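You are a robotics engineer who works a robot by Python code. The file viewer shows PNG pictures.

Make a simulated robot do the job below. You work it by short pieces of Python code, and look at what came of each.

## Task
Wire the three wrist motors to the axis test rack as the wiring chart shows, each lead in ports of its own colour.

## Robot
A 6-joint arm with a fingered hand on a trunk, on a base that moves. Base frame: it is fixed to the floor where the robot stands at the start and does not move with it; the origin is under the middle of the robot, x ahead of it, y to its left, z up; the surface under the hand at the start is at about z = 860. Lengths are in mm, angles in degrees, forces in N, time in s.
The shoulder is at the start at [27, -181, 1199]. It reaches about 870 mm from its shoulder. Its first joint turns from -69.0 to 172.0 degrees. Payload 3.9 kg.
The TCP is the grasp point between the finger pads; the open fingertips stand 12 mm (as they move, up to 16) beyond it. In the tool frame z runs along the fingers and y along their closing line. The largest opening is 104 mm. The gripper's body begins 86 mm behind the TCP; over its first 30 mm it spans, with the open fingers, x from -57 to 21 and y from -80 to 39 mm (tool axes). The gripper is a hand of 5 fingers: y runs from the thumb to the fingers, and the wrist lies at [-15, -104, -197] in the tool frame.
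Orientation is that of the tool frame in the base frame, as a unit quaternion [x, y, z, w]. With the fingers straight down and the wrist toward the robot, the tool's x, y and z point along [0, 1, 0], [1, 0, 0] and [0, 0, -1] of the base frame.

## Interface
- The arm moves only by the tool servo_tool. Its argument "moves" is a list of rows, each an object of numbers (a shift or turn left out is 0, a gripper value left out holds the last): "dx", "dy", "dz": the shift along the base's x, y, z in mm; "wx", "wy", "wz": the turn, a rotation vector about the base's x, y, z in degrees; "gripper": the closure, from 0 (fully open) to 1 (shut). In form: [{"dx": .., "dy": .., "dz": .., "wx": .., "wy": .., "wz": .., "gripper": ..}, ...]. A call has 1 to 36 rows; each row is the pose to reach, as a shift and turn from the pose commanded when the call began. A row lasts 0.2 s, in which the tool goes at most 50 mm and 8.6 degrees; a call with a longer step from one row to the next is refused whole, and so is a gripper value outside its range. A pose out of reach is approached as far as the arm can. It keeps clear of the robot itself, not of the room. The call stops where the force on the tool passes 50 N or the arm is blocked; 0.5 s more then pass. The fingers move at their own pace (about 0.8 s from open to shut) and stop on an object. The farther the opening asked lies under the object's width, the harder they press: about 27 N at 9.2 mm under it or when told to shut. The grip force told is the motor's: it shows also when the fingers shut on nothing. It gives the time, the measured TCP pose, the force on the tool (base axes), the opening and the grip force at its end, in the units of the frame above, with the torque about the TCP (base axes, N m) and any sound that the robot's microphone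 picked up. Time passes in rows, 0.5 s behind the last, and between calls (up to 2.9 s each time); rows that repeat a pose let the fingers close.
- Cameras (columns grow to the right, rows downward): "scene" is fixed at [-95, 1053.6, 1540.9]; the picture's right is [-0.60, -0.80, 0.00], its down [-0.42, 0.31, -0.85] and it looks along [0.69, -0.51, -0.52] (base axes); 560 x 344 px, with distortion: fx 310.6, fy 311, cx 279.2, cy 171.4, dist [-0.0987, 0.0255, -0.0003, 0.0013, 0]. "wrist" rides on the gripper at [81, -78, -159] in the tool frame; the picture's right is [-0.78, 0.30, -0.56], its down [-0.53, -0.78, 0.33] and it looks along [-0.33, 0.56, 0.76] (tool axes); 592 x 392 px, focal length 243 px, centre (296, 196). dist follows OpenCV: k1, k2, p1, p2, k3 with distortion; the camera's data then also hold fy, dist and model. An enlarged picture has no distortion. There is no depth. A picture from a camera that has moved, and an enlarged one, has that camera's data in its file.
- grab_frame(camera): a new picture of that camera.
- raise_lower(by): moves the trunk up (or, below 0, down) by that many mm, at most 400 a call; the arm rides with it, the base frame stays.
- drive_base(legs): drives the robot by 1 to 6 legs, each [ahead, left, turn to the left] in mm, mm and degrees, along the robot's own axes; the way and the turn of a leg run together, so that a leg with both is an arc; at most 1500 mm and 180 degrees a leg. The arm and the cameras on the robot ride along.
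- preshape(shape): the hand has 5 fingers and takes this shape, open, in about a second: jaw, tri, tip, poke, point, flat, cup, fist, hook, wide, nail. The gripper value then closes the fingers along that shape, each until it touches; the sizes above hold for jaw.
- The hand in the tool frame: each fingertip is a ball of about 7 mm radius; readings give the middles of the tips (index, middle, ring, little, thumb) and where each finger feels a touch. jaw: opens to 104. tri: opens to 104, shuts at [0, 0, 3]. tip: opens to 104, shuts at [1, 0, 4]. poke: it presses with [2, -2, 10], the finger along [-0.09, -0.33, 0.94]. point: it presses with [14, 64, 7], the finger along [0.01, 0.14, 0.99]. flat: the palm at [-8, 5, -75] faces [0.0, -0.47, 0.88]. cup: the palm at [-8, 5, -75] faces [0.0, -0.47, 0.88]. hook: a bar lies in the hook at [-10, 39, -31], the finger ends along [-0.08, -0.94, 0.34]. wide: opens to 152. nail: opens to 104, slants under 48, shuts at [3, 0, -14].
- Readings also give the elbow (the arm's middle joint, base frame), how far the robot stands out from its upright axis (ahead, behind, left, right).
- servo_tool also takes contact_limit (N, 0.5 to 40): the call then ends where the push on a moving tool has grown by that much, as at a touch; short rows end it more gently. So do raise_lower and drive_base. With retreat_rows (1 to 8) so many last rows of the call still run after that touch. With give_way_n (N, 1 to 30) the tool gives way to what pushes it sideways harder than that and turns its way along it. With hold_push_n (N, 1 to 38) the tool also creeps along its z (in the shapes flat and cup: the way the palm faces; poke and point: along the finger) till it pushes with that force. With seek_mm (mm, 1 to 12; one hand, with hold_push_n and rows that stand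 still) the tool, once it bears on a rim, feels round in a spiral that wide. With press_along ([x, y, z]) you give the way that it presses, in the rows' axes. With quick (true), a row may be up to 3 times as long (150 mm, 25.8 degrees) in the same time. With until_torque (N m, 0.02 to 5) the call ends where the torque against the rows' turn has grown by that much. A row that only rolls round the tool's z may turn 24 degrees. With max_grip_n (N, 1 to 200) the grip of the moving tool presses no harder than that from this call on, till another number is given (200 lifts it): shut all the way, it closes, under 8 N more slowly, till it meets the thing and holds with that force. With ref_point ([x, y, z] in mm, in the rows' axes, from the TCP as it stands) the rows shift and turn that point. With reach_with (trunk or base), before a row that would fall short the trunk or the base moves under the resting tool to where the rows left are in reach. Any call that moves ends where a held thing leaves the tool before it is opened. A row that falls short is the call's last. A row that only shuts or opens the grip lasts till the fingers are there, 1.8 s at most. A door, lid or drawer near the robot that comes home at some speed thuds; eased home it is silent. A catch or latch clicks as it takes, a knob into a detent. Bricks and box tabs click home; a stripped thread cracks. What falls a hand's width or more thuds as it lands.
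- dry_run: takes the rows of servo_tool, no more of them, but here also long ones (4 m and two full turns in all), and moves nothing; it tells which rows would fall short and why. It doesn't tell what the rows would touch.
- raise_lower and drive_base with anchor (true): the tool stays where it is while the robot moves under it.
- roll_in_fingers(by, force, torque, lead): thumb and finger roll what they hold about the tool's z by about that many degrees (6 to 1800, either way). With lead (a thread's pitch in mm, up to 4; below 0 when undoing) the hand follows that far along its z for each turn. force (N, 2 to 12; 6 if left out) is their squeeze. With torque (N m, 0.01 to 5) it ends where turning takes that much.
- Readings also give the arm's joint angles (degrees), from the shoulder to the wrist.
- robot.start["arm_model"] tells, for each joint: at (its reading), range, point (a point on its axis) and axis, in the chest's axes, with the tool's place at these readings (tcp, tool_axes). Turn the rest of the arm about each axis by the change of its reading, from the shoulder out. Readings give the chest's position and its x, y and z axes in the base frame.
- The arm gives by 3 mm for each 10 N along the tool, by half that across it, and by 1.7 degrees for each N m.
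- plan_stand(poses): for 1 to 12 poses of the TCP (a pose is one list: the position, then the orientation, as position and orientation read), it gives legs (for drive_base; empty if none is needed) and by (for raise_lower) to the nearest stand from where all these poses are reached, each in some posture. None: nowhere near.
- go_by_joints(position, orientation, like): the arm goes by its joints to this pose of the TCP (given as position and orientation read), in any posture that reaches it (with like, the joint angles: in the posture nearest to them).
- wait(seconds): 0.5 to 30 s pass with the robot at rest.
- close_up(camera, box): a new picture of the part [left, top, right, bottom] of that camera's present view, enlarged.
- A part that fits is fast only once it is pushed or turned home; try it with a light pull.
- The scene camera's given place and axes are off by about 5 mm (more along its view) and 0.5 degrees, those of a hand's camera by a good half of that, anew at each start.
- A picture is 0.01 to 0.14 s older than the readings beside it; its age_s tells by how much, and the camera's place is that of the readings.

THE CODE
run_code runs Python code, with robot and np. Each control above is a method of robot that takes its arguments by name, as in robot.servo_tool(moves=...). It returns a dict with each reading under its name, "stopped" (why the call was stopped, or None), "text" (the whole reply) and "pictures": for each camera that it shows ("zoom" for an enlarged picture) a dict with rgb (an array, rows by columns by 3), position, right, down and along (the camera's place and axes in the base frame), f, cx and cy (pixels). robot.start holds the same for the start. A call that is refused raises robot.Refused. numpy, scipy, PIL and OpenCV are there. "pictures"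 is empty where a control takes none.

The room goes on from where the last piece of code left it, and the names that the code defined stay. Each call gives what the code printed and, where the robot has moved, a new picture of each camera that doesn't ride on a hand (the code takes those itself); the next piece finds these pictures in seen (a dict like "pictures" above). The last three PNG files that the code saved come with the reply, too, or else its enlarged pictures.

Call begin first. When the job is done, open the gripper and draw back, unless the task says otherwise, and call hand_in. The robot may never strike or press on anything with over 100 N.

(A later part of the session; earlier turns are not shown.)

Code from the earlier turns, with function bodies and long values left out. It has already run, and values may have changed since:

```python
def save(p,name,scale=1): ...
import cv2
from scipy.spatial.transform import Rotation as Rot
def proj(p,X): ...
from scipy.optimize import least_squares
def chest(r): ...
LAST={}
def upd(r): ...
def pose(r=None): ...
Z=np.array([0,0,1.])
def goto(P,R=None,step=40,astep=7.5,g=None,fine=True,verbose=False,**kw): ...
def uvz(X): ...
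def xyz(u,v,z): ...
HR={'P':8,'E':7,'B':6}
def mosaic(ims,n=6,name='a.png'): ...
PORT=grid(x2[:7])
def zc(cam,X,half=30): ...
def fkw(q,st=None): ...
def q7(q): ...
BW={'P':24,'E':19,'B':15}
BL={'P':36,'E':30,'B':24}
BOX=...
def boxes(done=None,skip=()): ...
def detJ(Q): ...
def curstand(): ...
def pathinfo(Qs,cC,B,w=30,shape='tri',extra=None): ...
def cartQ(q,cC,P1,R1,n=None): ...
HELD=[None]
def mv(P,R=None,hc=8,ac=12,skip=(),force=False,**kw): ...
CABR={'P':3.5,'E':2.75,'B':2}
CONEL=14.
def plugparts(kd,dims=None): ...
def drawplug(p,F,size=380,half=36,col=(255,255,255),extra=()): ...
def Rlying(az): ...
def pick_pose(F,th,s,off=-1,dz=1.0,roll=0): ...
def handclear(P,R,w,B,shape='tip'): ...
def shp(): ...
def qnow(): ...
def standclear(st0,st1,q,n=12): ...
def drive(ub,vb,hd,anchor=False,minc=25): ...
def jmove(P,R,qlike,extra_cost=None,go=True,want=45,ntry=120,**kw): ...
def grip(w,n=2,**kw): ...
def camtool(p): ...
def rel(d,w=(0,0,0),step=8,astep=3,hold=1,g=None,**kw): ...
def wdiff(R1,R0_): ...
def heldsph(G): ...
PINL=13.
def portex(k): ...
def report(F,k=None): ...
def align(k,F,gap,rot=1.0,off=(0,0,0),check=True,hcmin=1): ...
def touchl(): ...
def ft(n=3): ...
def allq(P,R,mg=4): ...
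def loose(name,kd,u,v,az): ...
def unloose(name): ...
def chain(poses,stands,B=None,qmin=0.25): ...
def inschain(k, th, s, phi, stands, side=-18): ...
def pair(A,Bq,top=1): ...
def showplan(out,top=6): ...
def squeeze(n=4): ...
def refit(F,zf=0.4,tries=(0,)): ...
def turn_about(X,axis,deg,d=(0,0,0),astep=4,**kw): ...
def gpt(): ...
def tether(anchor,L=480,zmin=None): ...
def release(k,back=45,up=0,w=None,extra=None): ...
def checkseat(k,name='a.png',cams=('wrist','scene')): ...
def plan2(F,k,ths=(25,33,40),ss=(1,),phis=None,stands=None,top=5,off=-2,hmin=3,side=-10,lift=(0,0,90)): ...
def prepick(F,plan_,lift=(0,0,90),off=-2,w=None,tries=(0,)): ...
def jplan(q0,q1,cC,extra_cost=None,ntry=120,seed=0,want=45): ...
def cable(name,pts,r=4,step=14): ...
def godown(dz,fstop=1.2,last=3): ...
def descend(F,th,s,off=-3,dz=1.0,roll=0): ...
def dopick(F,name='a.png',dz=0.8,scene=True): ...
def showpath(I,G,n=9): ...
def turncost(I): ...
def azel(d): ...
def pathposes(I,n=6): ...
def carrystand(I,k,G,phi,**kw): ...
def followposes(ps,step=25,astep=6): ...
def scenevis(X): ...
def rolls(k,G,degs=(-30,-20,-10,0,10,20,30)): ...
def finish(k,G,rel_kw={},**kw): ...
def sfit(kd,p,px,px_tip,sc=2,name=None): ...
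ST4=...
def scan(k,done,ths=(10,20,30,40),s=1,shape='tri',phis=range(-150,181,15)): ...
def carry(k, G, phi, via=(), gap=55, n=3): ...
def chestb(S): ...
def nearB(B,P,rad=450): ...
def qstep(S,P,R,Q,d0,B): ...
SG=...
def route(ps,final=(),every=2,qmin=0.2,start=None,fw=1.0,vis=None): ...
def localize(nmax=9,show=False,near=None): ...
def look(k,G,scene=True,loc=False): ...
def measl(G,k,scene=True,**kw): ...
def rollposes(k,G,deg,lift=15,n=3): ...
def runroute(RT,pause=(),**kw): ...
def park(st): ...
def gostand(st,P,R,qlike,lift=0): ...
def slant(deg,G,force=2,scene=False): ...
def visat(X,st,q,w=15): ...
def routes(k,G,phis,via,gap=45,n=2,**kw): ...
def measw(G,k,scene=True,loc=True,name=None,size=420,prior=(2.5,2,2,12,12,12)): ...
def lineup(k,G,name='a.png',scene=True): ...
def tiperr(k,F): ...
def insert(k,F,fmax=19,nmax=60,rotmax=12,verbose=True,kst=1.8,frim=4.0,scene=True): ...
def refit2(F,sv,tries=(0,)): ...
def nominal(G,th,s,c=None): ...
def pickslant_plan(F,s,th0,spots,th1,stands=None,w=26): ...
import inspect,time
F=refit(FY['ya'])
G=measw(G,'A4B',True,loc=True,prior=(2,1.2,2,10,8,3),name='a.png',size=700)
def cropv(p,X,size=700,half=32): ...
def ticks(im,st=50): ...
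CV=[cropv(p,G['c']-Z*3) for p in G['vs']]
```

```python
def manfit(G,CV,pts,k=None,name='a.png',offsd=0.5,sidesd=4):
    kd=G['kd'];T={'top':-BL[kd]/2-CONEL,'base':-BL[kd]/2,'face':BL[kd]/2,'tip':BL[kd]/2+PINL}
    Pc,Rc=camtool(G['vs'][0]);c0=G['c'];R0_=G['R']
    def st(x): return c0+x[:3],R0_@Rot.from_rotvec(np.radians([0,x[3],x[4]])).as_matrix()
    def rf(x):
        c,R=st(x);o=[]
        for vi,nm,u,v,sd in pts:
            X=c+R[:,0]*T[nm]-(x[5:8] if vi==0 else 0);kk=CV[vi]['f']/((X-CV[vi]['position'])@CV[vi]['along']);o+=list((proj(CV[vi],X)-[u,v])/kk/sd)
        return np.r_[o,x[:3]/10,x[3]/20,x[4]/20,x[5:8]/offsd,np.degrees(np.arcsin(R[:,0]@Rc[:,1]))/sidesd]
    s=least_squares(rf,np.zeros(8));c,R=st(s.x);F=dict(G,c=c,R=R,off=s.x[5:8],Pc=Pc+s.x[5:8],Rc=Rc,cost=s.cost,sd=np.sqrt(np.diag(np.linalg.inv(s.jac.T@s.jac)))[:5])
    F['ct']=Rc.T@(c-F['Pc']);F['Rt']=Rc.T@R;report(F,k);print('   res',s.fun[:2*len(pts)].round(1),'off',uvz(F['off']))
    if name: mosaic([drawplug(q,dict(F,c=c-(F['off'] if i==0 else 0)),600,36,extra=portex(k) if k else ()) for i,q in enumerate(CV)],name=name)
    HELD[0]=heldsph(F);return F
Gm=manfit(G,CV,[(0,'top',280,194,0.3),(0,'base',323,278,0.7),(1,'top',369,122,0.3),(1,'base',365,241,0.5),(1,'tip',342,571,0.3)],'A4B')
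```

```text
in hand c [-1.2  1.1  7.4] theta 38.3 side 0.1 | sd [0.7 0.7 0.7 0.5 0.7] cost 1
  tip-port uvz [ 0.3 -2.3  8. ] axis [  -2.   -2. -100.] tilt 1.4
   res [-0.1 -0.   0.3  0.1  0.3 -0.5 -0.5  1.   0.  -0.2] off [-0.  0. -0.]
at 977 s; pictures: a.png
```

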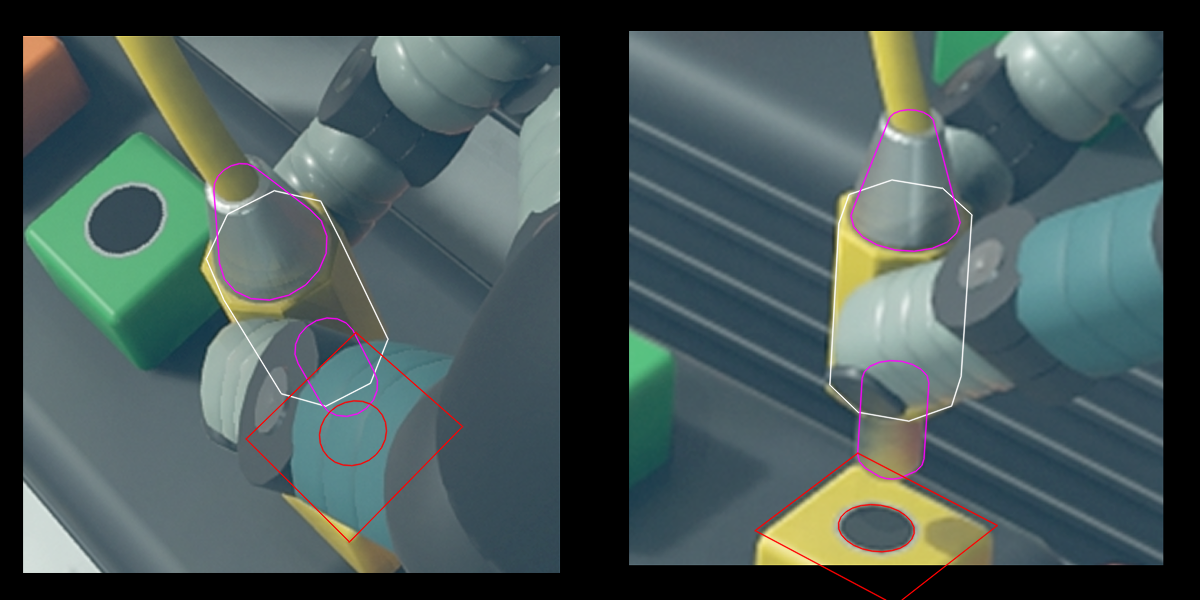

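```python
src=inspect.getsource(insert)
src=src.replace("def insert(k,F,fmax=19,","def insert(k,F,remeasure=True,fmax=19,").replace("    for it in range(3):\n","    gap,e=tiperr(k,F)\n    for it in range(3 if remeasure else 0):\n")
import linecache
def defsrc(src,tag):
    fn='<%s_%d>'%(tag,int(time.time()*1000)%10**8);linecache.cache[fn]=(len(src),None,src.splitlines(True),fn);exec(compile(src,fn,'exec'),globals())
defsrc(src,'insert')
def views(G,k,loc=True,name='a.png',half=32,overlay=False,size=700):
    vs,Pc,Rc=look(k,G,True,loc);F=dict(G,vs=vs,Pc=Pc,Rc=Rc,c=Pc+Rc@G['ct'],R=Rc@G['Rt']);kd=G['kd']
    CV=[cropv(p,F['c']+F['R'][:,0]*3,size,half) for p in vs];T={'top':-BL[kd]/2-CONEL,'base':-BL[kd]/2,'tip':BL[kd]/2+PINL}
    for i,q in enumerate(CV): print('  view',i,{n:proj(q,F['c']+F['R'][:,0]*t).round().tolist() for n,t in T.items()},'port',proj(q,PORT[k]).round() if k else '')
    mosaic([q['rgb'] for q in CV],name=name)
    mosaic([drawplug(q,F,size,half,extra=portex(k) if k else ()) for q in CV],name='b.png')
    if k: gap,e=tiperr(k,F);print('  predicted gap %.1f err %s'%(gap,uvz(e)))
    return F,CV
align('A4B',Gm,3.5)
G,CV=views(Gm,'A4B')
```

```text
align turn 1.4 shift [-0.9  1.8 -4.6] | home: hand (18.4, 'm4', 32) arm 111 mg 32 sv 0.25
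  loc ['A4E', 'A4P', 'A5P', 'P1', 'E1', 'P2', 'B1', 'E2', 'A6E'] tcp shift [-1.3  0.2 -1. ] sd [0.3 0.4 0.3] rms 0.05
  view 0 {'top': [258.0, 180.0], 'base': [305.0, 267.0], 'tip': [408.0, 457.0]} port [411. 463.]
  view 1 {'top': [375.0, 91.0], 'base': [363.0, 217.0], 'tip': [332.0, 541.0]} port [324. 560.]
  predicted gap 2.7 err [-0.7  0.1  0. ]
at 977 s; pictures: scene, a.png, b.png
```

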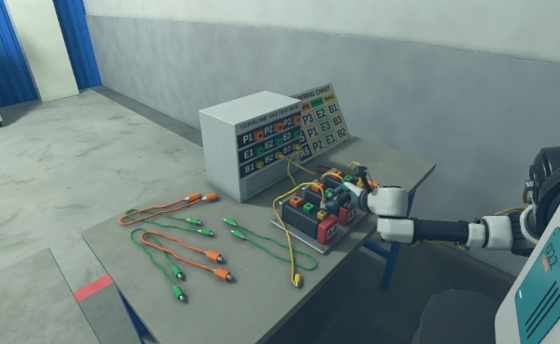

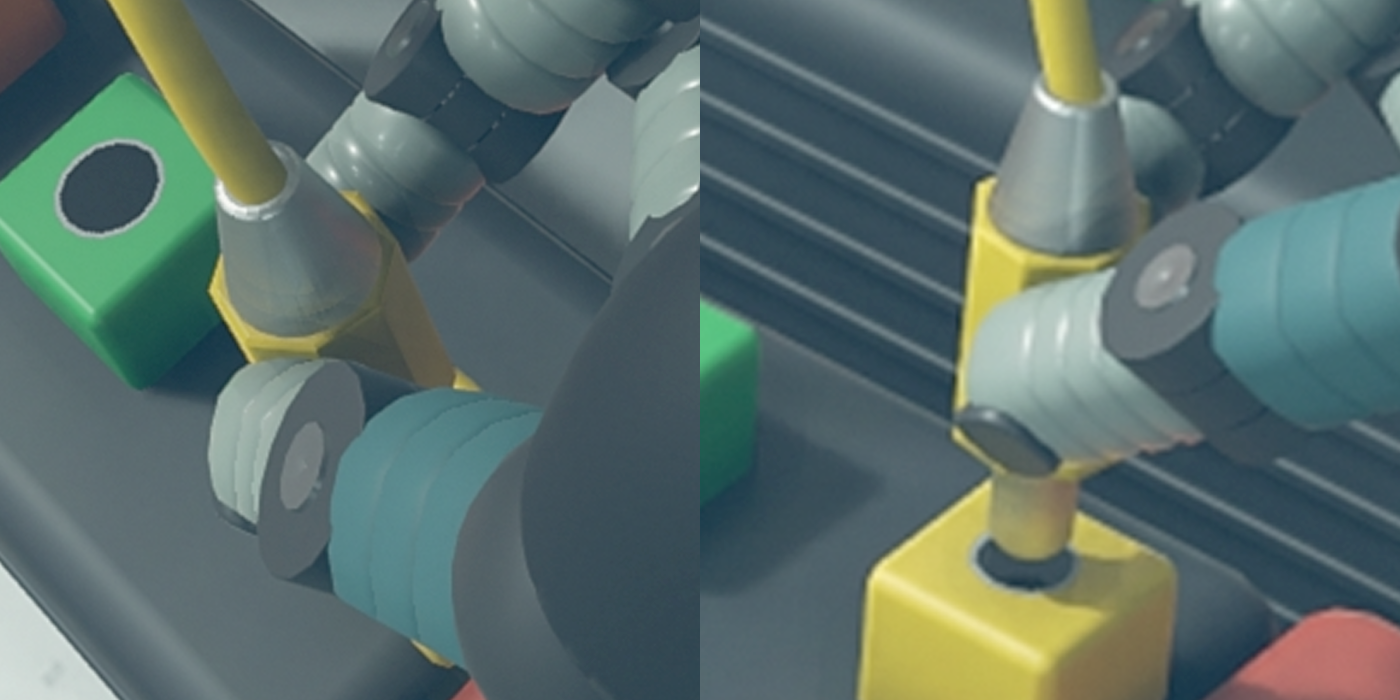

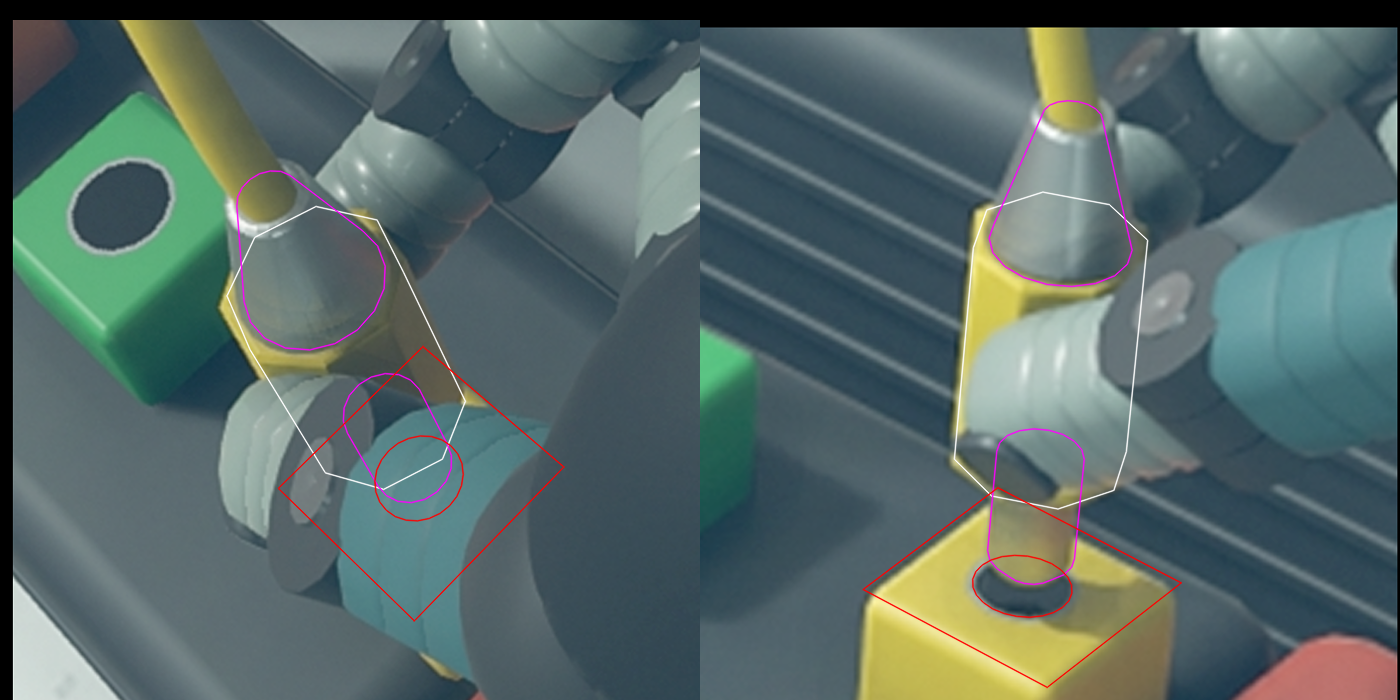

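```python
ok=finish('A4B',G,remeasure=False);print(ok)
```

```text
18.7 in 12.5 F [-1.2  0.6 11.1] M [-16. -16. -21.] rot [-1.  0.  0.] gf 22 th 2  
  19.8 in 14.1 F [-0.3  0.9 10.2] M [-14.  17. -34.] rot [-1.  0.  0.] gf 22 th -0  ['heard: snap']
  snap after 18 steps; moved [ -0.7  -0.5 -16.4] F [-0.3  0.9 10.2]
  pull: cmd 9.0 moved [-0.4  0.1  0.3] F [-0.6  2.3 -4.6]
  released; F [-0.3 -0.   0.2]  
True
at 1009 s; pictures: scene, a.png
```

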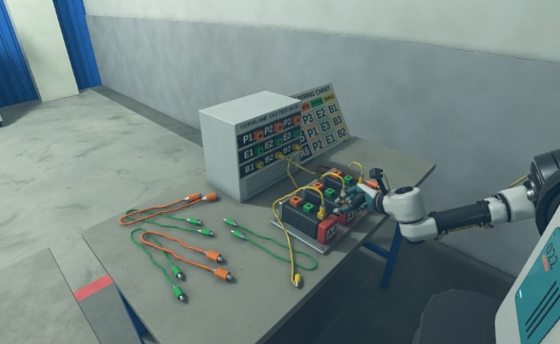

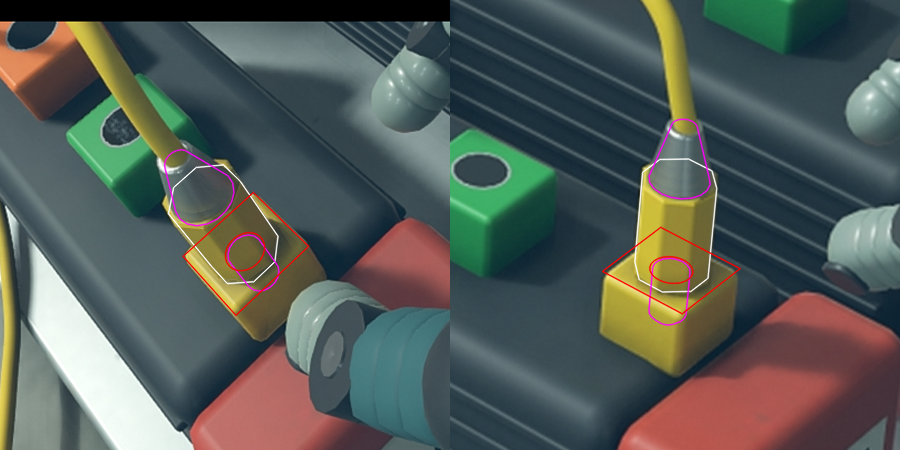

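```python
P,R=pose();mv(P+xyz(-40,0,70),R)
def sview(X,half=70,name='b.png',scale=2):
    p=zc('scene',X,half);save(p,name,scale);return p
p=sview(xyz(560,540,900),75,scale=2.5)
print([ (k,np.round(BOX[k][0]),np.round(BOX[k][1])) for k in BOX if k[0]=='L' and k[-1]=='1'])
```

```text
Traceback (most recent call last):
  File "code150", line 2, in <module>
    P,R=pose();mv(P+xyz(-40,0,70),R)
               ~~^^^^^^^^^^^^^^^^^^^
  File "code22", line 32, in mv
    if Qs is None: raise RuntimeError('no straight path')
                   ^^^^^^^^^^^^^^^^^^^^^^^^^^^^^^^^^^^^^^
RuntimeError: no straight path
at 1009 s; pictures: none, as the robot has not moved
```

```python
print(qnow(),curstand())
P,R=pose()
for d in [(0,0,70),(0,0,50),(0,20,50),(0,0,30)]:
    try:
        mv(P+xyz(*d),R);print('ok',d);break
    except RuntimeError as e: print(d,e)
def sview(X,half=70,name='b.png',scale=2):
    p=zc('scene',X,half);save(p,name,scale);return p
p=sview(xyz(560,540,900),75,scale=2.5)
print([ (k,np.round(BOX[k][0]),np.round(BOX[k][1])) for k in BOX if k[0]=='L' and k[-1]=='1'],qnow())
```

```text
[-36.5  56.5 114.6 -23.  -46.5 155.4] (np.float64(-38.563773290351726), np.float64(722.4724737937152), np.float64(15.191306257963067), 1341.6)
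(0, 0, 70) no straight path
(0, 0, 50) no straight path
(0, 20, 50) no straight path
(0, 0, 30) no straight path
[('Lo3a1', array([508.,  27., 860.]), array([532.,  51., 884.])), ('Lo3b1', array([449.,  65., 860.]), array([473.,  89., 884.])), ('Lg3a1', array([752., 558., 860.]), array([772., 576., 879.])), ('Lg3b1', array([686., 586., 860.]), array([706., 606., 879.])), ('Lo2a1', array([662., 693., 860.]), array([686., 717., 884.])), ('Lo2b1', array([591., 715., 860.]), array([615., 739., 884.])), ('Lyb1', array([448., 630., 860.]), array([462., 644., 875.]))] [-36.5  56.5 114.6 -23.  -46.5 155.4]
at 1009 s; pictures: b.png
```

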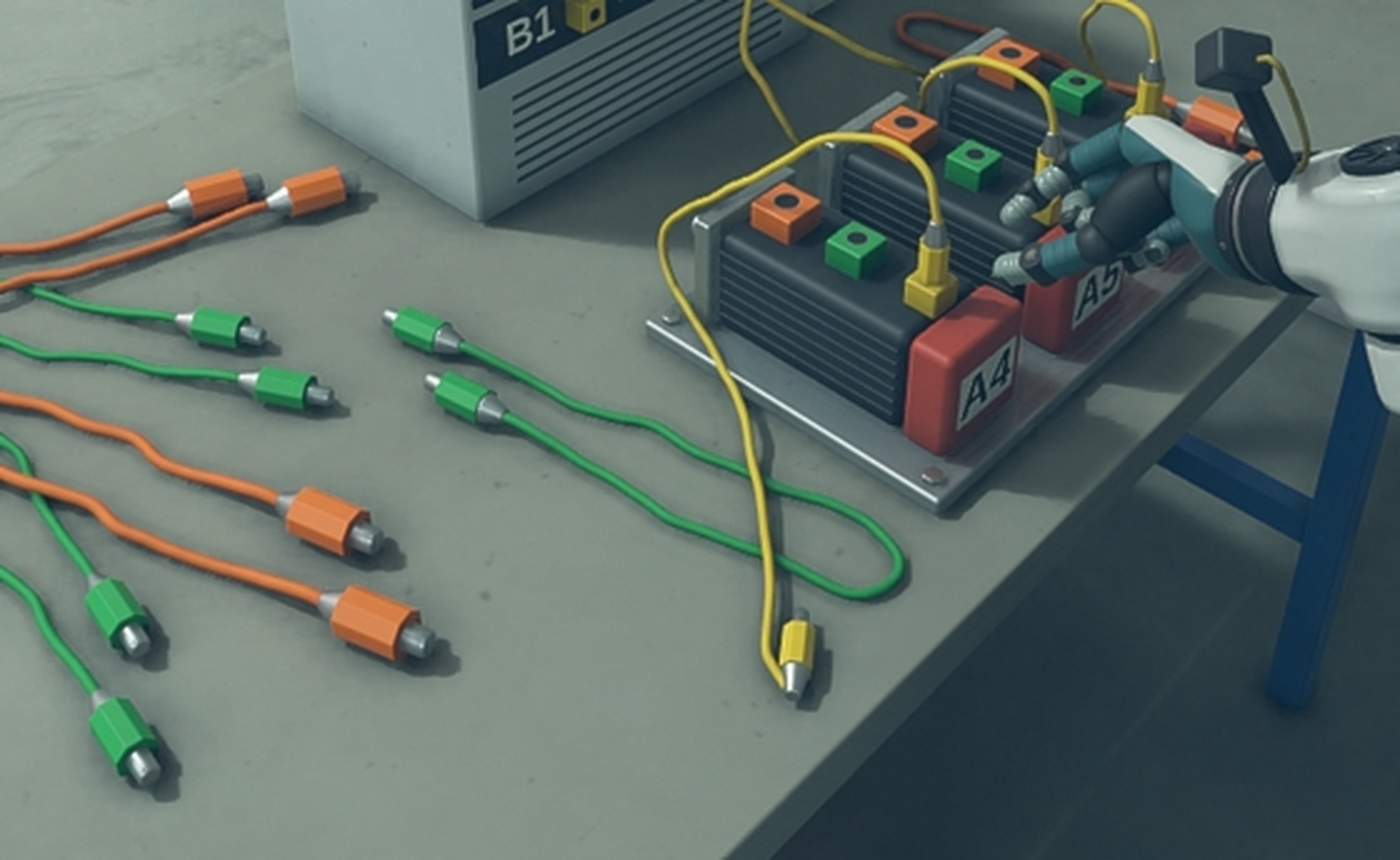

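```python
def escape(zgain=60,n=400,go=True):
    cC=chest(LAST);B=boxes();q0=qnow();rs=np.random.RandomState(1);best=None;P0,R0_=pose();d0=np.sign(detJ(q0[None])[0][0])
    for i in range(n):
        w=rs.randn(3)*12;d=xyz(rs.randn()*35-15,rs.randn()*35,zgain*(0.6+rs.rand()*0.8));P1=P0+d;R1=Rot.from_rotvec(np.radians(w)).as_matrix()@R0_
        Q=cartQ(q0,cC,P1,R1)
        if Q is None: continue
        I=pathinfo(Q,cC,B,LAST['grip_width'],shp(),HELD[0])
        if I['hand'].min()<I['hand'][0]-1 or I['arm'].min()<min(20,I['arm'][0]-2) or I['sv'].min()<0.08 or I['self'].min()<min(15,I['self'][0]-2): continue
        sc=min(I['hand'][-1],70)/70+min(I['mg'][-1],30)/30+min(I['self'][-1],40)/60-np.linalg.norm(w)/100
        if best is None or sc>best[0]: best=(sc,P1,R1,I['hand'][[0,-1]],Q[-1],uvz(d),w)
    print('escape',best[3:]) if best else print('none')
    if best and go: goto(best[1],best[2],step=25,astep=5)
escape()
cable('A4B',[(504,417,994),(520,422,1025),(570,440,1025),(625,480,970),(630,505,900),(570,540,868)])
unloose('yb')
Fb=sfit('B',p,(797,645),(802,610),sc=2.5,name='a.png')
```

```text
escape (array([30.6, 62.9]), array([-25.5,  46. , 119.8, -32.5, -56.6, 138.1]), array([20.7, 18.4, 78.3]), array([-10. , -12.2,  -2.6]))
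plug [442.1 601.3 867.8] (-54.6, -0.9) off [0. 0. 0.] cost 18
at 1011 s; pictures: scene, a.png
```

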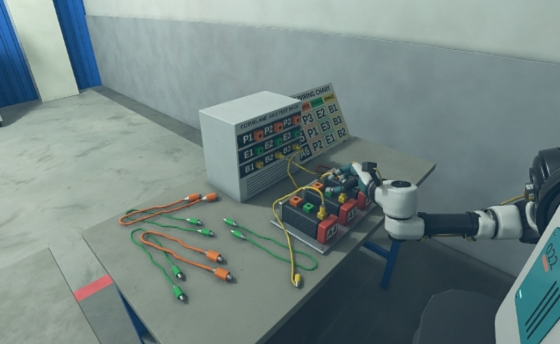

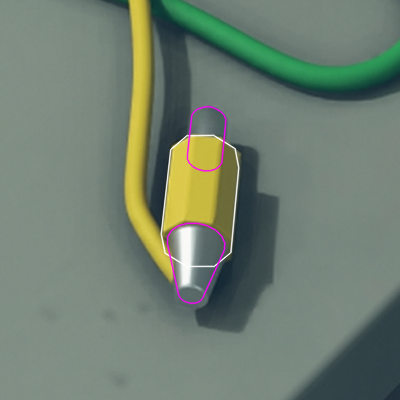

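```python
def dragplan(F,s,th0,spots,stands=None,w=26,h=10):
    P1,R1=pick_pose(F,th0,s,off=-1);Bn=boxes(skip=('table',));print('pick',handclear(P1,R1,w,Bn));out=[];az0=azel(F['R'][:,0])[0]
    for (u,v,az) in spots:
        F2=dict(kd=F['kd'],c=xyz(u,v,867.5),R=Rlying(az));P2,R2=pick_pose(F2,th0,s,off=-1)
        Fm=dict(kd=F['kd'],c=(F['c']+F2['c'])/2,R=Rlying((az+az0)/2));Pm,Rm=pick_pose(Fm,th0,s,off=-1)
        hc=handclear(P2,R2,w,Bn);A=chain([(P1+Z*80,R1),(P1,R1),(Pm+Z*h,Rm),(P2,R2),(P2+Z*80,R2)],stands or ST4,qmin=0.2) if hc[0]>3 else []
        A.sort(key=lambda a:-min(a['qual'],0.9)+np.abs(a['qs'][0]-qnow()).max()/500+np.linalg.norm((np.array(a['st'])-curstand())*[1,1,4,1])/3000)
        print((u,v,az),hc,len(A),[(a['st'],round(a['qual'],2),a['qs'][0].round().tolist(),a['qs'][-2].round().tolist()) for a in A[:2]])
        out.append(dict(A=A,P1=P1,R1=R1,Pm=Pm,Rm=Rm,P2=P2,R2=R2,s=s,th0=th0))
    return out
print(len(ST4),np.unique(np.array(ST4)[:,0]),np.unique(np.array(ST4)[:,1]),np.unique(np.array(ST4)[:,2]),np.unique(np.array(ST4)[:,3]))
DP=dragplan(Fb,-1,3,[(520,770,45),(520,770,60),(520,770,75),(520,770,90)])
```

```text
405 [  0  60 120] [200 275 350 425 500 575 650 725 800] [-30 -15   0  15  30] [1200 1270 1340]
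pick (84.1, 'CA4B_12', 31)
(520, 770, 45) (27.2, 'Lo2b2', 10) 0 []
(520, 770, 60) (24.8, 'Lo2b2', 10) 0 []
(520, 770, 75) (25.6, 'Lo2b2', 11) 0 []
(520, 770, 90) (30.0, 'Lo2b2', 11) 0 []
at 1011 s; pictures: none, as the robot has not moved
```

```python
ST5=[(u,v,h,z) for u in (-200,-130,-60,0) for v in (500,575,650,725,800) for h in (-15,0,15,30,45) for z in (1200,1270,1340)]
t0=time.time()
DP=dragplan(Fb,-1,3,[(520,770,20),(520,770,45),(520,770,60),(520,770,75)],stands=ST5);print(time.time()-t0)
for s in (1,-1):
    P1,R1=pick_pose(Fb,3,s,off=-1);A=chain([(P1+Z*80,R1),(P1,R1)],ST5+ST4,qmin=0.2);print(s,len(A),[(a['st'],round(a['qual'],2),a['qs'][0].round().tolist()) for a in A[:4]])
```

```text
pick (84.1, 'CA4B_12', 31)
(520, 770, 20) (37.1, 'Lo2b2', 10) 5 [((-130, 575, 45, 1270), np.float64(0.69), [-3.0, 47.0, 125.0, 28.0, -80.0, 33.0], [48.0, 20.0, 51.0, 49.0, -88.0, -76.0]), ((-130, 725, 30, 1270), np.float64(0.38), [-6.0, 58.0, 122.0, 43.0, -67.0, 23.0], [50.0, 16.0, 49.0, 48.0, -96.0, -87.0])]
(520, 770, 45) (27.2, 'Lo2b2', 10) 1 [((-60, 575, 45, 1340), np.float64(0.21), [-13.0, 28.0, 128.0, 11.0, -78.0, 25.0], [47.0, 14.0, 41.0, 47.0, -93.0, -101.0])]
(520, 770, 60) (24.8, 'Lo2b2', 10) 0 []
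(520, 770, 75) (25.6, 'Lo2b2', 11) 0 []
9.003963232040405
1 15 [((60, 800, 30, 1200), np.float64(0.84), [-25.0, 118.0, 116.0, -67.0, 87.0, 21.0]), ((-60, 725, 45, 1200), np.float64(0.77), [-21.0, 119.0, 117.0, 124.0, -88.0, -147.0]), ((-60, 725, 45, 1200), np.float64(0.75), [-25.0, 110.0, 96.0, -65.0, 96.0, 15.0]), ((120, 800, 30, 1200), np.float64(0.65), [-20.0, 107.0, 128.0, -73.0, 94.0, 33.0])]
-1 117 [((-200, 800, 30, 1340), np.float64(1.71), [0.0, 53.0, 96.0, 50.0, -57.0, -1.0]), ((-200, 725, 30, 1340), np.float64(1.63), [10.0, 37.0, 97.0, 36.0, -69.0, -2.0]), ((-200, 725, 30, 1270), np.float64(1.55), [13.0, 44.0, 105.0, 42.0, -76.0, 5.0]), ((-200, 575, 45, 1340), np.float64(1.49), [5.0, 37.0, 102.0, 25.0, -70.0, 17.0])]
at 1011 s; pictures: none, as the robot has not moved
```

```python
ST6=[(u,v,h,z) for u in (-120,-60,0,60,120) for v in (650,725,800) for h in (0,15,30,45) for z in (1130,1200,1270,1340) if not(u>100 and h>30)]
for th in (5,20,38):
    P1,R1=pick_pose(Fb,th,1,off=-2);A=chain([(P1+Z*80,R1),(P1,R1)],ST6,qmin=0.2);print(th,handclear(P1,R1,26,boxes(skip=('table',))),len(A),[(a['st'],round(a['qual'],2),a['qs'][0].round().tolist()) for a in A[:4]])
for phi in (15,30,45,60,75):
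    h2,Bq=inschain('B1',38,1,phi,ST4,-10);print(phi,h2,len(Bq),[(b['st'],round(b['qual'],2),b['qs'][-1].round().tolist()) for b in Bq[:3]])
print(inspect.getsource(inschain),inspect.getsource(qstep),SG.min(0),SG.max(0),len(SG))
```

```text
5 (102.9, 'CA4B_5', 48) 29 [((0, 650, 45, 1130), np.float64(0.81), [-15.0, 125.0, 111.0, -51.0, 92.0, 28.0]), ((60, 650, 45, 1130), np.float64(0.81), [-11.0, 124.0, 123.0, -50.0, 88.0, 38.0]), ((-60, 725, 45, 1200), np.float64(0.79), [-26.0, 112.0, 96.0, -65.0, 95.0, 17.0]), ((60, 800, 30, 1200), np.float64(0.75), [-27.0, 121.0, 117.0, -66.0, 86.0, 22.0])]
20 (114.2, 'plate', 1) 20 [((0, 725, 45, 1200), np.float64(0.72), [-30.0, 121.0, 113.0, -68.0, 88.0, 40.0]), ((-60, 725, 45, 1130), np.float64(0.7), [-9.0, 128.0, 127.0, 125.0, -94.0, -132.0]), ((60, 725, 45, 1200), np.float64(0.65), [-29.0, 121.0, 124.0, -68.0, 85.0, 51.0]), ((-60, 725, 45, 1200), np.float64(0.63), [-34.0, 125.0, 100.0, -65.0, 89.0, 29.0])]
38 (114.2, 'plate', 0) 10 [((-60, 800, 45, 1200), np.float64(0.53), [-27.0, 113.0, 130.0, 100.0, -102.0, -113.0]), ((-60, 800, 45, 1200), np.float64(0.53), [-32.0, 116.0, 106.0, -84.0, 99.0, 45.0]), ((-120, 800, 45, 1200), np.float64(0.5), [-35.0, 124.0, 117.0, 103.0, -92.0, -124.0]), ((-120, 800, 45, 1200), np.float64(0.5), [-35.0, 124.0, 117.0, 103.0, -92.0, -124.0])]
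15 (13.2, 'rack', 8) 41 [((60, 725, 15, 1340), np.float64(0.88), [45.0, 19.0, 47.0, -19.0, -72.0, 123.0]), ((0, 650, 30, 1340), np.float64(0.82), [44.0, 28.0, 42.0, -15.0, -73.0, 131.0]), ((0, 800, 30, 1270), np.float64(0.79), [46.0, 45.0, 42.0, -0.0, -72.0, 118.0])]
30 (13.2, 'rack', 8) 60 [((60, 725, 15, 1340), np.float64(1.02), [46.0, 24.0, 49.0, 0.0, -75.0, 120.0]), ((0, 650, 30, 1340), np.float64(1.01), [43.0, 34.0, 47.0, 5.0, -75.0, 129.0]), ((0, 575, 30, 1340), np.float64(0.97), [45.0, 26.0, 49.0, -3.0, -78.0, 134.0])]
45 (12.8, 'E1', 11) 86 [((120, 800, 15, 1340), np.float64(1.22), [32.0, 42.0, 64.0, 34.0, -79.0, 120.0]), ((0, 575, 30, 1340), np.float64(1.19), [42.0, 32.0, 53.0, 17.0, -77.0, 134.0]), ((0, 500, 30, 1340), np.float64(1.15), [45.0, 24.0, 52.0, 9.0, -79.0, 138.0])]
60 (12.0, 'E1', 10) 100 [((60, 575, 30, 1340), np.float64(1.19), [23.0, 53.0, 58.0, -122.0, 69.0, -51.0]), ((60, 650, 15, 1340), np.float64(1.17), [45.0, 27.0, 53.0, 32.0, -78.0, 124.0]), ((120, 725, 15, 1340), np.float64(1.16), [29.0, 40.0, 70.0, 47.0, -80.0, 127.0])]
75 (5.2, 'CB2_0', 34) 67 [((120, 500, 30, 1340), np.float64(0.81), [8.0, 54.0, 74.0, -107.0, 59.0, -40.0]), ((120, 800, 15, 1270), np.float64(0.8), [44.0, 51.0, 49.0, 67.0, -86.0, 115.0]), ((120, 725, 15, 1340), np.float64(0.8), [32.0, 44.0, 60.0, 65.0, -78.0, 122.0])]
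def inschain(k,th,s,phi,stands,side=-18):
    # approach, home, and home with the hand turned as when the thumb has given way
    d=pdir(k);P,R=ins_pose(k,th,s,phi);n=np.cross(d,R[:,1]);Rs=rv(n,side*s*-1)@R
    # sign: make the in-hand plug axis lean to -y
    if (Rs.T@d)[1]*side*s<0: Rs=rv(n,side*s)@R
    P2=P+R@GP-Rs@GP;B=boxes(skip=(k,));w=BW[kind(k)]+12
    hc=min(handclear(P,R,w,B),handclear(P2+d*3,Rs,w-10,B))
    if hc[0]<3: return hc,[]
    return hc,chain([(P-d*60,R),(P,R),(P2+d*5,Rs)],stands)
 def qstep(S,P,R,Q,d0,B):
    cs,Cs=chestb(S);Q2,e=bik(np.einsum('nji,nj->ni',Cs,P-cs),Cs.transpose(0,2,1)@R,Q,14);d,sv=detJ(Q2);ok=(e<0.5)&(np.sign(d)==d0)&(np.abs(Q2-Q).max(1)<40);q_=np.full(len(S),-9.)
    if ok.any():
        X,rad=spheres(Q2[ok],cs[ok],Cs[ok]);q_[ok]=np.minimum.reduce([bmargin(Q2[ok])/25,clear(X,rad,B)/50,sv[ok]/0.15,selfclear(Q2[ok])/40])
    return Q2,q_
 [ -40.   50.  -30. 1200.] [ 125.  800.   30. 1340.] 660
at 1011 s; pictures: none, as the robot has not moved
```

```python
def dragposes(F,s,th,u,v,az,h=25,n=4,off=-1):
    az0=azel(F['R'][:,0])[0];c1=xyz(u,v,860.3+BW[F['kd']]/2);ps=[]
    for t in np.arange(0,n+1)/n:
        P,R=pick_pose(dict(kd=F['kd'],c=F['c']+(c1-F['c'])*t,R=Rlying(az0+(az-az0)*t)),th,s,off=off);ps.append((P+Z*h,R))
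    return ps,(P,R)
P1,R1=pick_pose(Fb,3,-1,off=-1)
A=chain([(P1+Z*80,R1),(P1,R1)],[(u,v,h,z) for u in (-130,-90) for v in (650,725,800) for h in (15,30) for z in (1270,1340)],qmin=0.4)
print([(a['st'],round(a['qual'],2),a['qs'][0].round().tolist()) for a in A])
for a in A[:2]:
  for az in (60,75):
    ps,fin=dragposes(Fb,-1,3,520,770,az)
    RT=route(ps,[fin,(fin[0]+Z*70,fin[1])],every=1,start=(np.array(a['st'],float),a['qs'][1],(P1,R1)));print(a['st'],az,RT and RT['sc'])
```

```text
[((-130, 725, 30, 1340), np.float64(1.23), [-5.0, 43.0, 113.0, 34.0, -66.0, 11.0]), ((-130, 800, 15, 1270), np.float64(1.13), [17.0, 32.0, 110.0, 39.0, -86.0, -9.0]), ((-90, 800, 15, 1270), np.float64(0.99), [9.0, 37.0, 119.0, 42.0, -83.0, -2.0]), ((-90, 725, 30, 1340), np.float64(0.91), [-14.0, 47.0, 121.0, 32.0, -63.0, 18.0]), ((-130, 725, 30, 1270), np.float64(0.89), [-6.0, 58.0, 122.0, 43.0, -67.0, 23.0]), ((-130, 800, 15, 1340), np.float64(0.76), [14.0, 41.0, 84.0, -127.0, 65.0, 153.0]), ((-90, 800, 15, 1340), np.float64(0.72), [5.0, 30.0, 111.0, 36.0, -76.0, -10.0]), ((-130, 725, 15, 1340), np.float64(0.58), [18.0, 30.0, 88.0, -140.0, 71.0, 158.0]), ((-130, 650, 30, 1270), np.float64(0.5), [12.0, 27.0, 119.0, 25.0, -89.0, 7.0]), ((-90, 800, 15, 1340), np.float64(0.5), [6.0, 46.0, 93.0, -125.0, 63.0, 159.0]), ((-130, 800, 15, 1340), np.float64(0.5), [13.0, 27.0, 102.0, 35.0, -77.0, -15.0]), ((-130, 800, 15, 1340), np.float64(0.5), [13.0, 27.0, 102.0, 35.0, -77.0, -15.0]), ((-130, 800, 15, 1270), np.float64(0.49), [19.0, 46.0, 91.0, -124.0, 73.0, 160.0]), ((-130, 800, 30, 1340), np.float64(0.42), [-28.0, 74.0, 112.0, 43.0, -36.0, 29.0])]
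route dies at 4
(-130, 725, 30, 1340) 60 None
route dies at 4
(-130, 725, 30, 1340) 75 None
route dies at 4
(-130, 800, 15, 1270) 60 None
route dies at 4
(-130, 800, 15, 1270) 75 None
at 1011 s; pictures: none, as the robot has not moved
```

```python
ST7=[(u,v,h,z) for u in (-60,30,120) for v in (500,600,700,800) for h in (0,20,40) for z in (1200,1340)]
t0=time.time()
for (u,v) in ((480,700),(540,680),(520,770)):
    for s,th in ((-1,3),(-1,25),(1,5),(1,36)):
        row=[]
        for az in (15,30,45,60,75):
            P,R=pick_pose(dict(kd='B',c=xyz(u,v,867.8),R=Rlying(az)),th,s,off=-1);A=chain([(P+Z*50,R),(P,R)],ST7,qmin=0.15);row.append('%.2f'%A[0]['qual'] if A else '  - ')
        print((u,v),s,th,row)
print(time.time()-t0)
```

```text
(480, 700) -1 3 ['1.43', '1.38', '1.28', '0.94', '0.82']
(480, 700) -1 25 ['1.41', '1.35', '1.64', '1.31', '0.85']
(480, 700) 1 5 ['0.31', '0.24', '0.43', '0.55', '0.99']
(480, 700) 1 36 ['  - ', '  - ', '0.68', '1.07', '0.97']
(540, 680) -1 3 ['1.42', '1.20', '1.11', '0.98', '0.91']
(540, 680) -1 25 ['1.55', '1.12', '1.02', '1.21', '0.95']
(540, 680) 1 5 ['0.44', '0.50', '0.80', '1.18', '1.37']
(540, 680) 1 36 ['0.38', '0.68', '1.37', '1.26', '1.37']
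(520, 770) -1 3 ['1.75', '1.39', '1.17', '0.77', '0.91']
(520, 770) -1 25 ['2.08', '1.84', '1.61', '1.47', '0.96']
(520, 770) 1 5 ['0.28', '  - ', '0.54', '0.43', '0.50']
(520, 770) 1 36 ['0.33', '0.26', '0.51', '0.39', '1.32']
27.89820098876953
at 1011 s; pictures: none, as the robot has not moved
```

```python
A=chain([(P1+Z*80,R1),(P1,R1)],[(u,v,h,z) for u in (-190,-130,-90) for v in (650,725,800) for h in (0,15,30) for z in (1270,1340)],qmin=0.4)
Af=[a for a in A if a['qs'][0][4]>0];print([(a['st'],round(a['qual'],2),a['qs'][0].round().tolist()) for a in Af[:6]])
RR_=[]
for a in Af[:2]+[a for a in A if a['qs'][0][4]<0][:1]:
  for spot in ((520,770,72),(540,740,60)):
    ps,fin=dragposes(Fb,-1,3,*spot)
    RT=route(ps,[fin,(fin[0]+Z*70,fin[1])],every=1,start=(np.array(a['st'],float),a['qs'][1],(P1,R1)));print(a['st'],spot,RT and RT['sc']);RR_.append((a,spot,RT,fin))
```

```text
[((-190, 800, 15, 1340), np.float64(1.13), [26.0, 35.0, 69.0, -130.0, 66.0, 144.0]), ((-190, 800, 15, 1270), np.float64(0.87), [30.0, 39.0, 76.0, -129.0, 75.0, 150.0]), ((-130, 800, 15, 1340), np.float64(0.76), [14.0, 41.0, 84.0, -127.0, 65.0, 153.0]), ((-190, 725, 15, 1270), np.float64(0.68), [33.0, 29.0, 80.0, -140.0, 79.0, 155.0]), ((-190, 725, 15, 1340), np.float64(0.66), [28.0, 26.0, 73.0, -141.0, 69.0, 150.0]), ((-190, 800, 0, 1270), np.float64(0.61), [44.0, 16.0, 65.0, -145.0, 79.0, 138.0])]
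route dies at 4
(-190, 800, 15, 1340) (520, 770, 72) None
route dies in final
(-190, 800, 15, 1340) (540, 740, 60) None
route dies at 4
(-190, 800, 15, 1270) (520, 770, 72) None
route dies in final
(-190, 800, 15, 1270) (540, 740, 60) None
route dies at 4
(-190, 725, 30, 1340) (520, 770, 72) None
route dies at 4
(-190, 725, 30, 1340) (540, 740, 60) None
at 1011 s; pictures: none, as the robot has not moved
```

```python
for (u,v,az) in ((520,770,45),(520,770,60),(540,680,60),(540,680,45)):
    P,R=pick_pose(dict(kd='B',c=xyz(u,v,867.8),R=Rlying(az)),3,-1,off=-1);A=chain([(P+Z*50,R),(P,R)],ST7,qmin=0.15)
    print((u,v,az),[(a['st'],round(a['qual'],2),a['qs'][1].round().tolist()) for a in A[:7]])
```

```text
(520, 770, 45) [((120, 800, 40, 1340), np.float64(1.17), [-10.0, 44.0, 91.0, -98.0, 83.0, 79.0]), ((30, 800, 40, 1200), np.float64(0.97), [-42.0, 110.0, 98.0, -26.0, 49.0, 57.0]), ((120, 800, 40, 1340), np.float64(0.85), [-13.0, 42.0, 116.0, 77.0, -86.0, -79.0]), ((30, 800, 40, 1340), np.float64(0.85), [6.0, 42.0, 71.0, -102.0, 92.0, 69.0]), ((30, 800, 40, 1200), np.float64(0.82), [7.0, 59.0, 91.0, -84.0, 93.0, 87.0]), ((30, 800, 40, 1340), np.float64(0.81), [3.0, 39.0, 96.0, 77.0, -95.0, -88.0]), ((30, 800, 40, 1200), np.float64(0.75), [3.0, 67.0, 115.0, 103.0, -84.0, -72.0])]
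(520, 770, 60) [((30, 800, 40, 1200), np.float64(0.77), [-47.0, 118.0, 95.0, -20.0, 55.0, 42.0]), ((120, 800, 40, 1340), np.float64(0.72), [-4.0, 41.0, 88.0, -104.0, 96.0, 67.0]), ((120, 800, 40, 1200), np.float64(0.63), [-38.0, 105.0, 111.0, -44.0, 50.0, 63.0]), ((120, 800, 40, 1340), np.float64(0.58), [-7.0, 36.0, 112.0, 75.0, -100.0, -91.0]), ((30, 800, 40, 1200), np.float64(0.46), [12.0, 56.0, 111.0, 99.0, -104.0, -81.0]), ((120, 700, 40, 1200), np.float64(0.4), [-50.0, 137.0, 114.0, 1.0, 33.0, 37.0]), ((30, 500, 40, 1340), np.float64(0.39), [51.0, -3.0, 34.0, 34.0, -95.0, -108.0])]
(540, 680, 60) [((120, 700, 40, 1200), np.float64(0.98), [-41.0, 112.0, 108.0, -34.0, 48.0, 55.0]), ((120, 800, 40, 1340), np.float64(0.68), [-16.0, 55.0, 84.0, -89.0, 87.0, 57.0]), ((120, 800, 40, 1340), np.float64(0.68), [-19.0, 59.0, 109.0, 93.0, -83.0, -100.0]), ((30, 700, 40, 1200), np.float64(0.63), [-50.0, 123.0, 91.0, -13.0, 56.0, 38.0]), ((30, 800, 40, 1340), np.float64(0.54), [3.0, 48.0, 87.0, 84.0, -102.0, -109.0]), ((30, 800, 40, 1340), np.float64(0.51), [6.0, 49.0, 61.0, -101.0, 101.0, 46.0]), ((120, 700, 40, 1340), np.float64(0.46), [-2.0, 34.0, 107.0, 73.0, -104.0, -92.0])]
(540, 680, 45) [((30, 800, 40, 1340), np.float64(1.11), [-4.0, 54.0, 91.0, 91.0, -87.0, -98.0]), ((30, 800, 40, 1340), np.float64(0.82), [-1.0, 52.0, 65.0, -91.0, 90.0, 59.0]), ((30, 700, 40, 1200), np.float64(0.8), [-46.0, 116.0, 95.0, -16.0, 49.0, 51.0]), ((120, 700, 40, 1340), np.float64(0.74), [-8.0, 39.0, 111.0, 75.0, -89.0, -80.0]), ((120, 800, 20, 1200), np.float64(0.66), [-49.0, 130.0, 105.0, -11.0, 44.0, 39.0]), ((30, 700, 40, 1340), np.float64(0.65), [9.0, 36.0, 91.0, 74.0, -98.0, -90.0]), ((30, 700, 40, 1340), np.float64(0.6), [11.0, 40.0, 66.0, -105.0, 94.0, 67.0])]
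at 1011 s; pictures: none, as the robot has not moved
```

```python
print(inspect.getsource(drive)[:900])
ST8=[(u,v,h,z) for u in (-180,-120,-60,0) for v in (575,650,725,800) for h in (45,55,65) for z in (1270,1340)]
DP=dragplan(Fb,-1,3,[(520,770,60),(520,770,72),(540,740,65)],stands=ST8,h=25)
```

```text
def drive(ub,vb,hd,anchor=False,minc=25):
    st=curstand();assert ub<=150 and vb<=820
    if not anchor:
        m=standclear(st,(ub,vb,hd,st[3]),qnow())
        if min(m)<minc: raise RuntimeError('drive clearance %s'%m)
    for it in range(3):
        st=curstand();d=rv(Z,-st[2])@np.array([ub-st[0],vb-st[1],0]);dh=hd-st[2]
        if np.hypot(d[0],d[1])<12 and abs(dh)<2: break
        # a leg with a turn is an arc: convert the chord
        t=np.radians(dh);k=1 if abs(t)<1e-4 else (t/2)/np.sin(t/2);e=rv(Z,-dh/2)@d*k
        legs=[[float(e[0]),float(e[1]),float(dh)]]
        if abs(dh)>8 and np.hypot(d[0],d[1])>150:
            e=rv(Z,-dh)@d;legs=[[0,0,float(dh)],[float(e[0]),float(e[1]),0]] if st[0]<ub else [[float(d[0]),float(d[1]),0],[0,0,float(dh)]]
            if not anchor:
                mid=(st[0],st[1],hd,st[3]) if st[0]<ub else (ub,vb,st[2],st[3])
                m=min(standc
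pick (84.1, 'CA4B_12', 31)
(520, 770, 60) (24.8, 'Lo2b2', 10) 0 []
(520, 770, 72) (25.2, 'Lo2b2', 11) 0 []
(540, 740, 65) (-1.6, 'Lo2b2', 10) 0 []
at 1011 s; pictures: none, as the robot has not moved
```

```python
print([np.unique(SG[:,i]) for i in range(4)])
SG=np.vstack([SG,[(u,v,42,z) for u in (-110,-40,20,80) for v in (425,500,575,650,725,800) for z in (1200,1270,1340)],[(-110,v,h,z) for v in (575,650,725,800) for h in (0,15,30) for z in (1270,1340)]]).astype(float)
A=chain([(P1+Z*80,R1),(P1,R1)],[(u,v,h,z) for u in (-170,-110) for v in (725,800) for h in (15,30,42) for z in (1270,1340)],qmin=0.4)
Af=[a for a in A if a['qs'][0][4]>0];RR_=[]
for a in Af[:1]+[a for a in A if a['qs'][0][4]<0][:2]:
  for spot in ((515,770,66),):
    ps,fin=dragposes(Fb,-1,3,*spot)
    RT=route(ps,[fin,(fin[0]+Z*70,fin[1])],every=1,start=(np.array(a['st'],float),a['qs'][1],(P1,R1)));print(a['st'],a['qs'][0].round(),spot,RT and RT['sc']);RR_.append((a,spot,RT,fin))
```

```text
[array([-40.,  20.,  80., 125.]), array([ 50., 125., 200., 275., 350., 425., 500., 575., 650., 725., 800.]), array([-30., -15.,   0.,  15.,  30.]), array([1200., 1270., 1340.])]
route 0.64 path 0.49 final 0.49 [(2, [-110.0, 725.0, 42.0, 1340.0]), (4, [80.0, 800.0, 42.0, 1340.0])] [  1.  48.  89. -96. 103.  69.]
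(-170, 800, 15, 1340) [  22.   37.   74. -129.   66.  147.] (515, 770, 66) 0.6444302337854746
route 0.85 path 0.45 final 0.85 [(3, [20.0, 725.0, 42.0, 1340.0]), (4, [80.0, 800.0, 42.0, 1340.0]), (5, [80.0, 800.0, 42.0, 1270.0])] [ -1.  65. 121. 104. -94. -82.]
(-170, 725, 30, 1340) [  4.  40. 105.  36. -68.   3.] (515, 770, 66) 0.8520800624449862
route 0.85 path 0.45 final 0.85 [(3, [20.0, 725.0, 42.0, 1340.0]), (4, [80.0, 800.0, 42.0, 1340.0]), (5, [80.0, 800.0, 42.0, 1270.0])] [ -1.  65. 121. 104. -94. -82.]
(-170, 800, 30, 1340) [ -9.  59. 104.  50. -52.   8.] (515, 770, 66) 0.8465354628764784
at 1011 s; pictures: none, as the robot has not moved
```

```python
a,spot,RT,fin=RR_[1]
grip(24,max_grip_n=200)
gostand(a['st'],P1+Z*80,R1,a['qs'][0])
mv(P1+Z*24,R1,hc=1,skip=('table',));upd(robot.wait(seconds=0.5))
F=refit(Fb);p=zc('wrist',F['c'],90);save(p,'b.png',2);mosaic(F['ims'])
```

```text
Traceback (most recent call last):
  File "code163", line 4, in <module>
    gostand(a['st'],P1+Z*80,R1,a['qs'][0])
    ~~~~~~~^^^^^^^^^^^^^^^^^^^^^^^^^^^^^^^
  File "code113", line 17, in gostand
    if np.hypot(st[0]-s0[0],st[1]-s0[1])>12 or abs(st[2]-s0[2])>2: park(st)
                                                                   ~~~~^^^^
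  File "code113", line 13, in park
    raise RuntimeError('no park pose')
RuntimeError: no park pose
at 1012 s; pictures: scene
```

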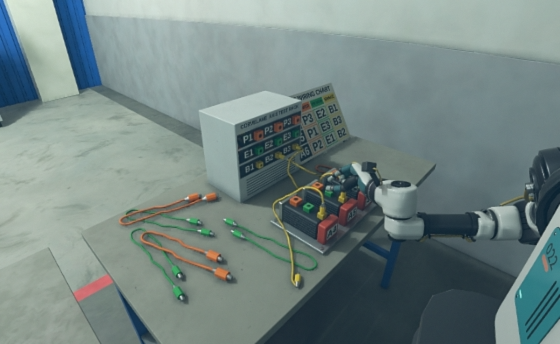

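```python
def toq(q,**kw):
    P,R=fkw(q7(np.array(q,float)));print('to',uvz(P));jmove(P,R,q,**kw)
def raised(q,st,zmin=1120):
    # a posture like q, at the present stand, with the hand high
    c,C=chest(LAST);P,R=fkw(q7(np.array(q,float)));out=None
    for dz in range(0,420,30):
        T=P+Z*dz;Q=cartQ(np.array(q,float),(c,C),T,R)
        if Q is None: break
        I=pathinfo(Q[-1:],(c,C),boxes(),LAST['grip_width'],shp(),HELD[0]);s0=curstand();z=max(s0[3],st[3])
        if I['hand'][0]>70 and I['arm'][0]>60 and I['mg'][0]>8 and min(standclear((*s0[:3],z),(*st[:3],z),Q[-1]))>60: return T,R,Q[-1]
    return None
r_=raised(a['qs'][0],a['st']);print(uvz(r_[0]),r_[2])
jmove(*r_)
gostand(a['st'],P1+Z*80,R1,a['qs'][0])
mv(P1+Z*24,R1,hc=1,skip=('table',));upd(robot.wait(seconds=0.5))
F=refit(Fb);p=zc('wrist',F['c'],90);save(p,'b.png',2);mosaic(F['ims'])
```

```text
[ 517.6  449.1 1132.5] [ 16.3  57.2 117.2  53.  -84.9  16.6]
path n 27 bad 0 hand 36 arm 161 self 93 sv 0.03 uvz [ 468.  412. 1070.] [ 518.  449. 1132.] q [ 16.  57. 117.  53. -85.  17.]
stand [-169.5  732.    30.  1341.7]
path n 5 bad 0 hand 81 arm 150 self 111 sv 0.14 uvz [435. 602. 952.] [ 450.  607. 1135.] q [  4.  40. 104.  36. -68.   3.]
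refit [439.4 600.8 868. ] (-53.7, -0.5) d [-1.2 -2.5  0.2  0.2  0.5  0.9] cost 17
at 1025 s; pictures: scene, b.png, a.png
```

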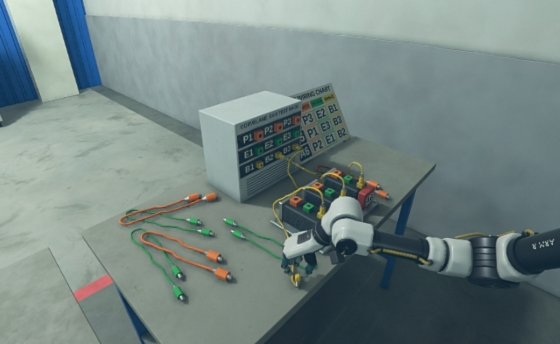

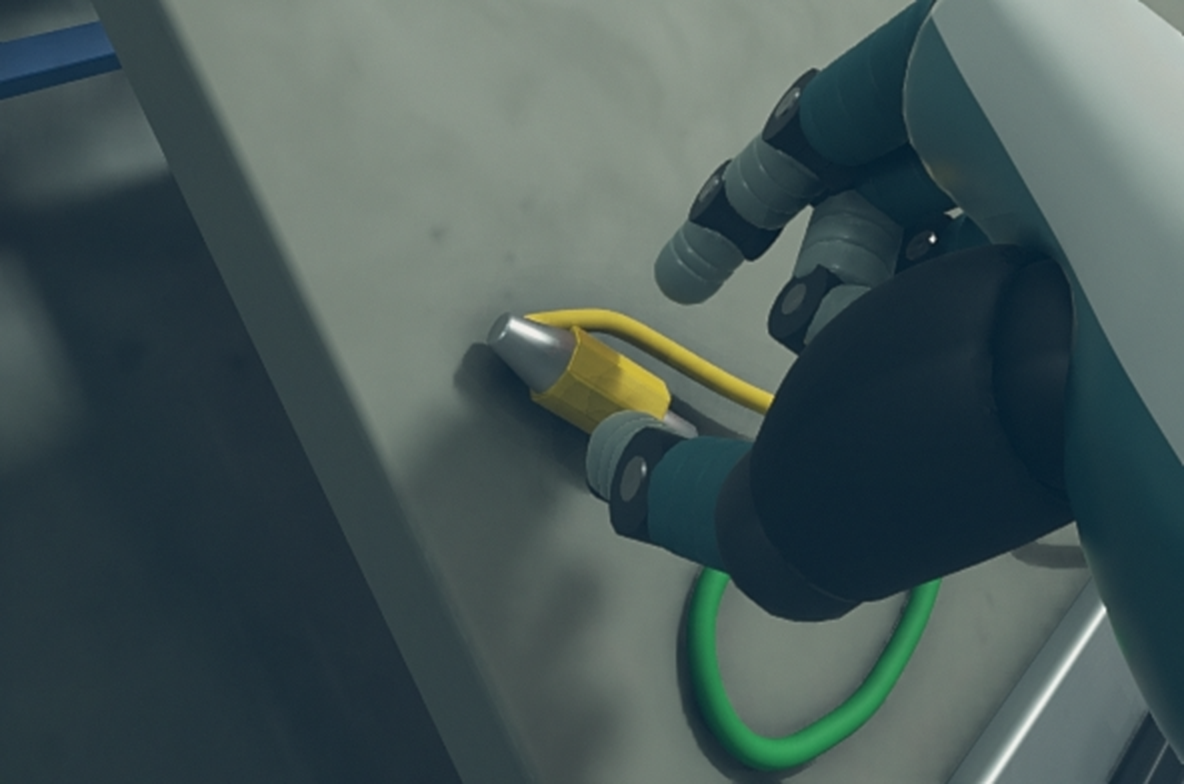

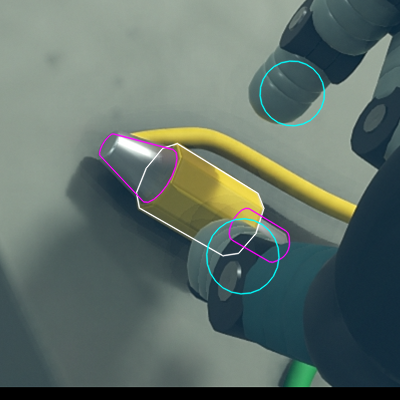

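```python
P,R=pick_pose(F,3,-1,off=0,dz=0.8);T=np.array(LAST['fingertips']);print(T[0],T[4])
sh=T[0,1]-12.5;P=P-R[:,1]*sh;d=P-F['Pc'];print(sh,uvz(d))
rel([d[0],d[1],0],wdiff(R,F['Rc']),hold=1)
left=godown(-d[2],fstop=2.0,last=11);print(left,LAST['mean force'],touchl())
p=zc('wrist',F['c'],70);save(p,'b.png',1.5);p=zc('scene',F['c'],18);save(p,'a.png',1.5)
```

```text
[-0.1 18.5  4.7] [  0.1 -19.7   2.8]
6.0 [ -4.8  -6.3 -25.8]
3 [-0.16, 0.17, 2.86] []
at 1034 s; pictures: scene, b.png, a.png
```

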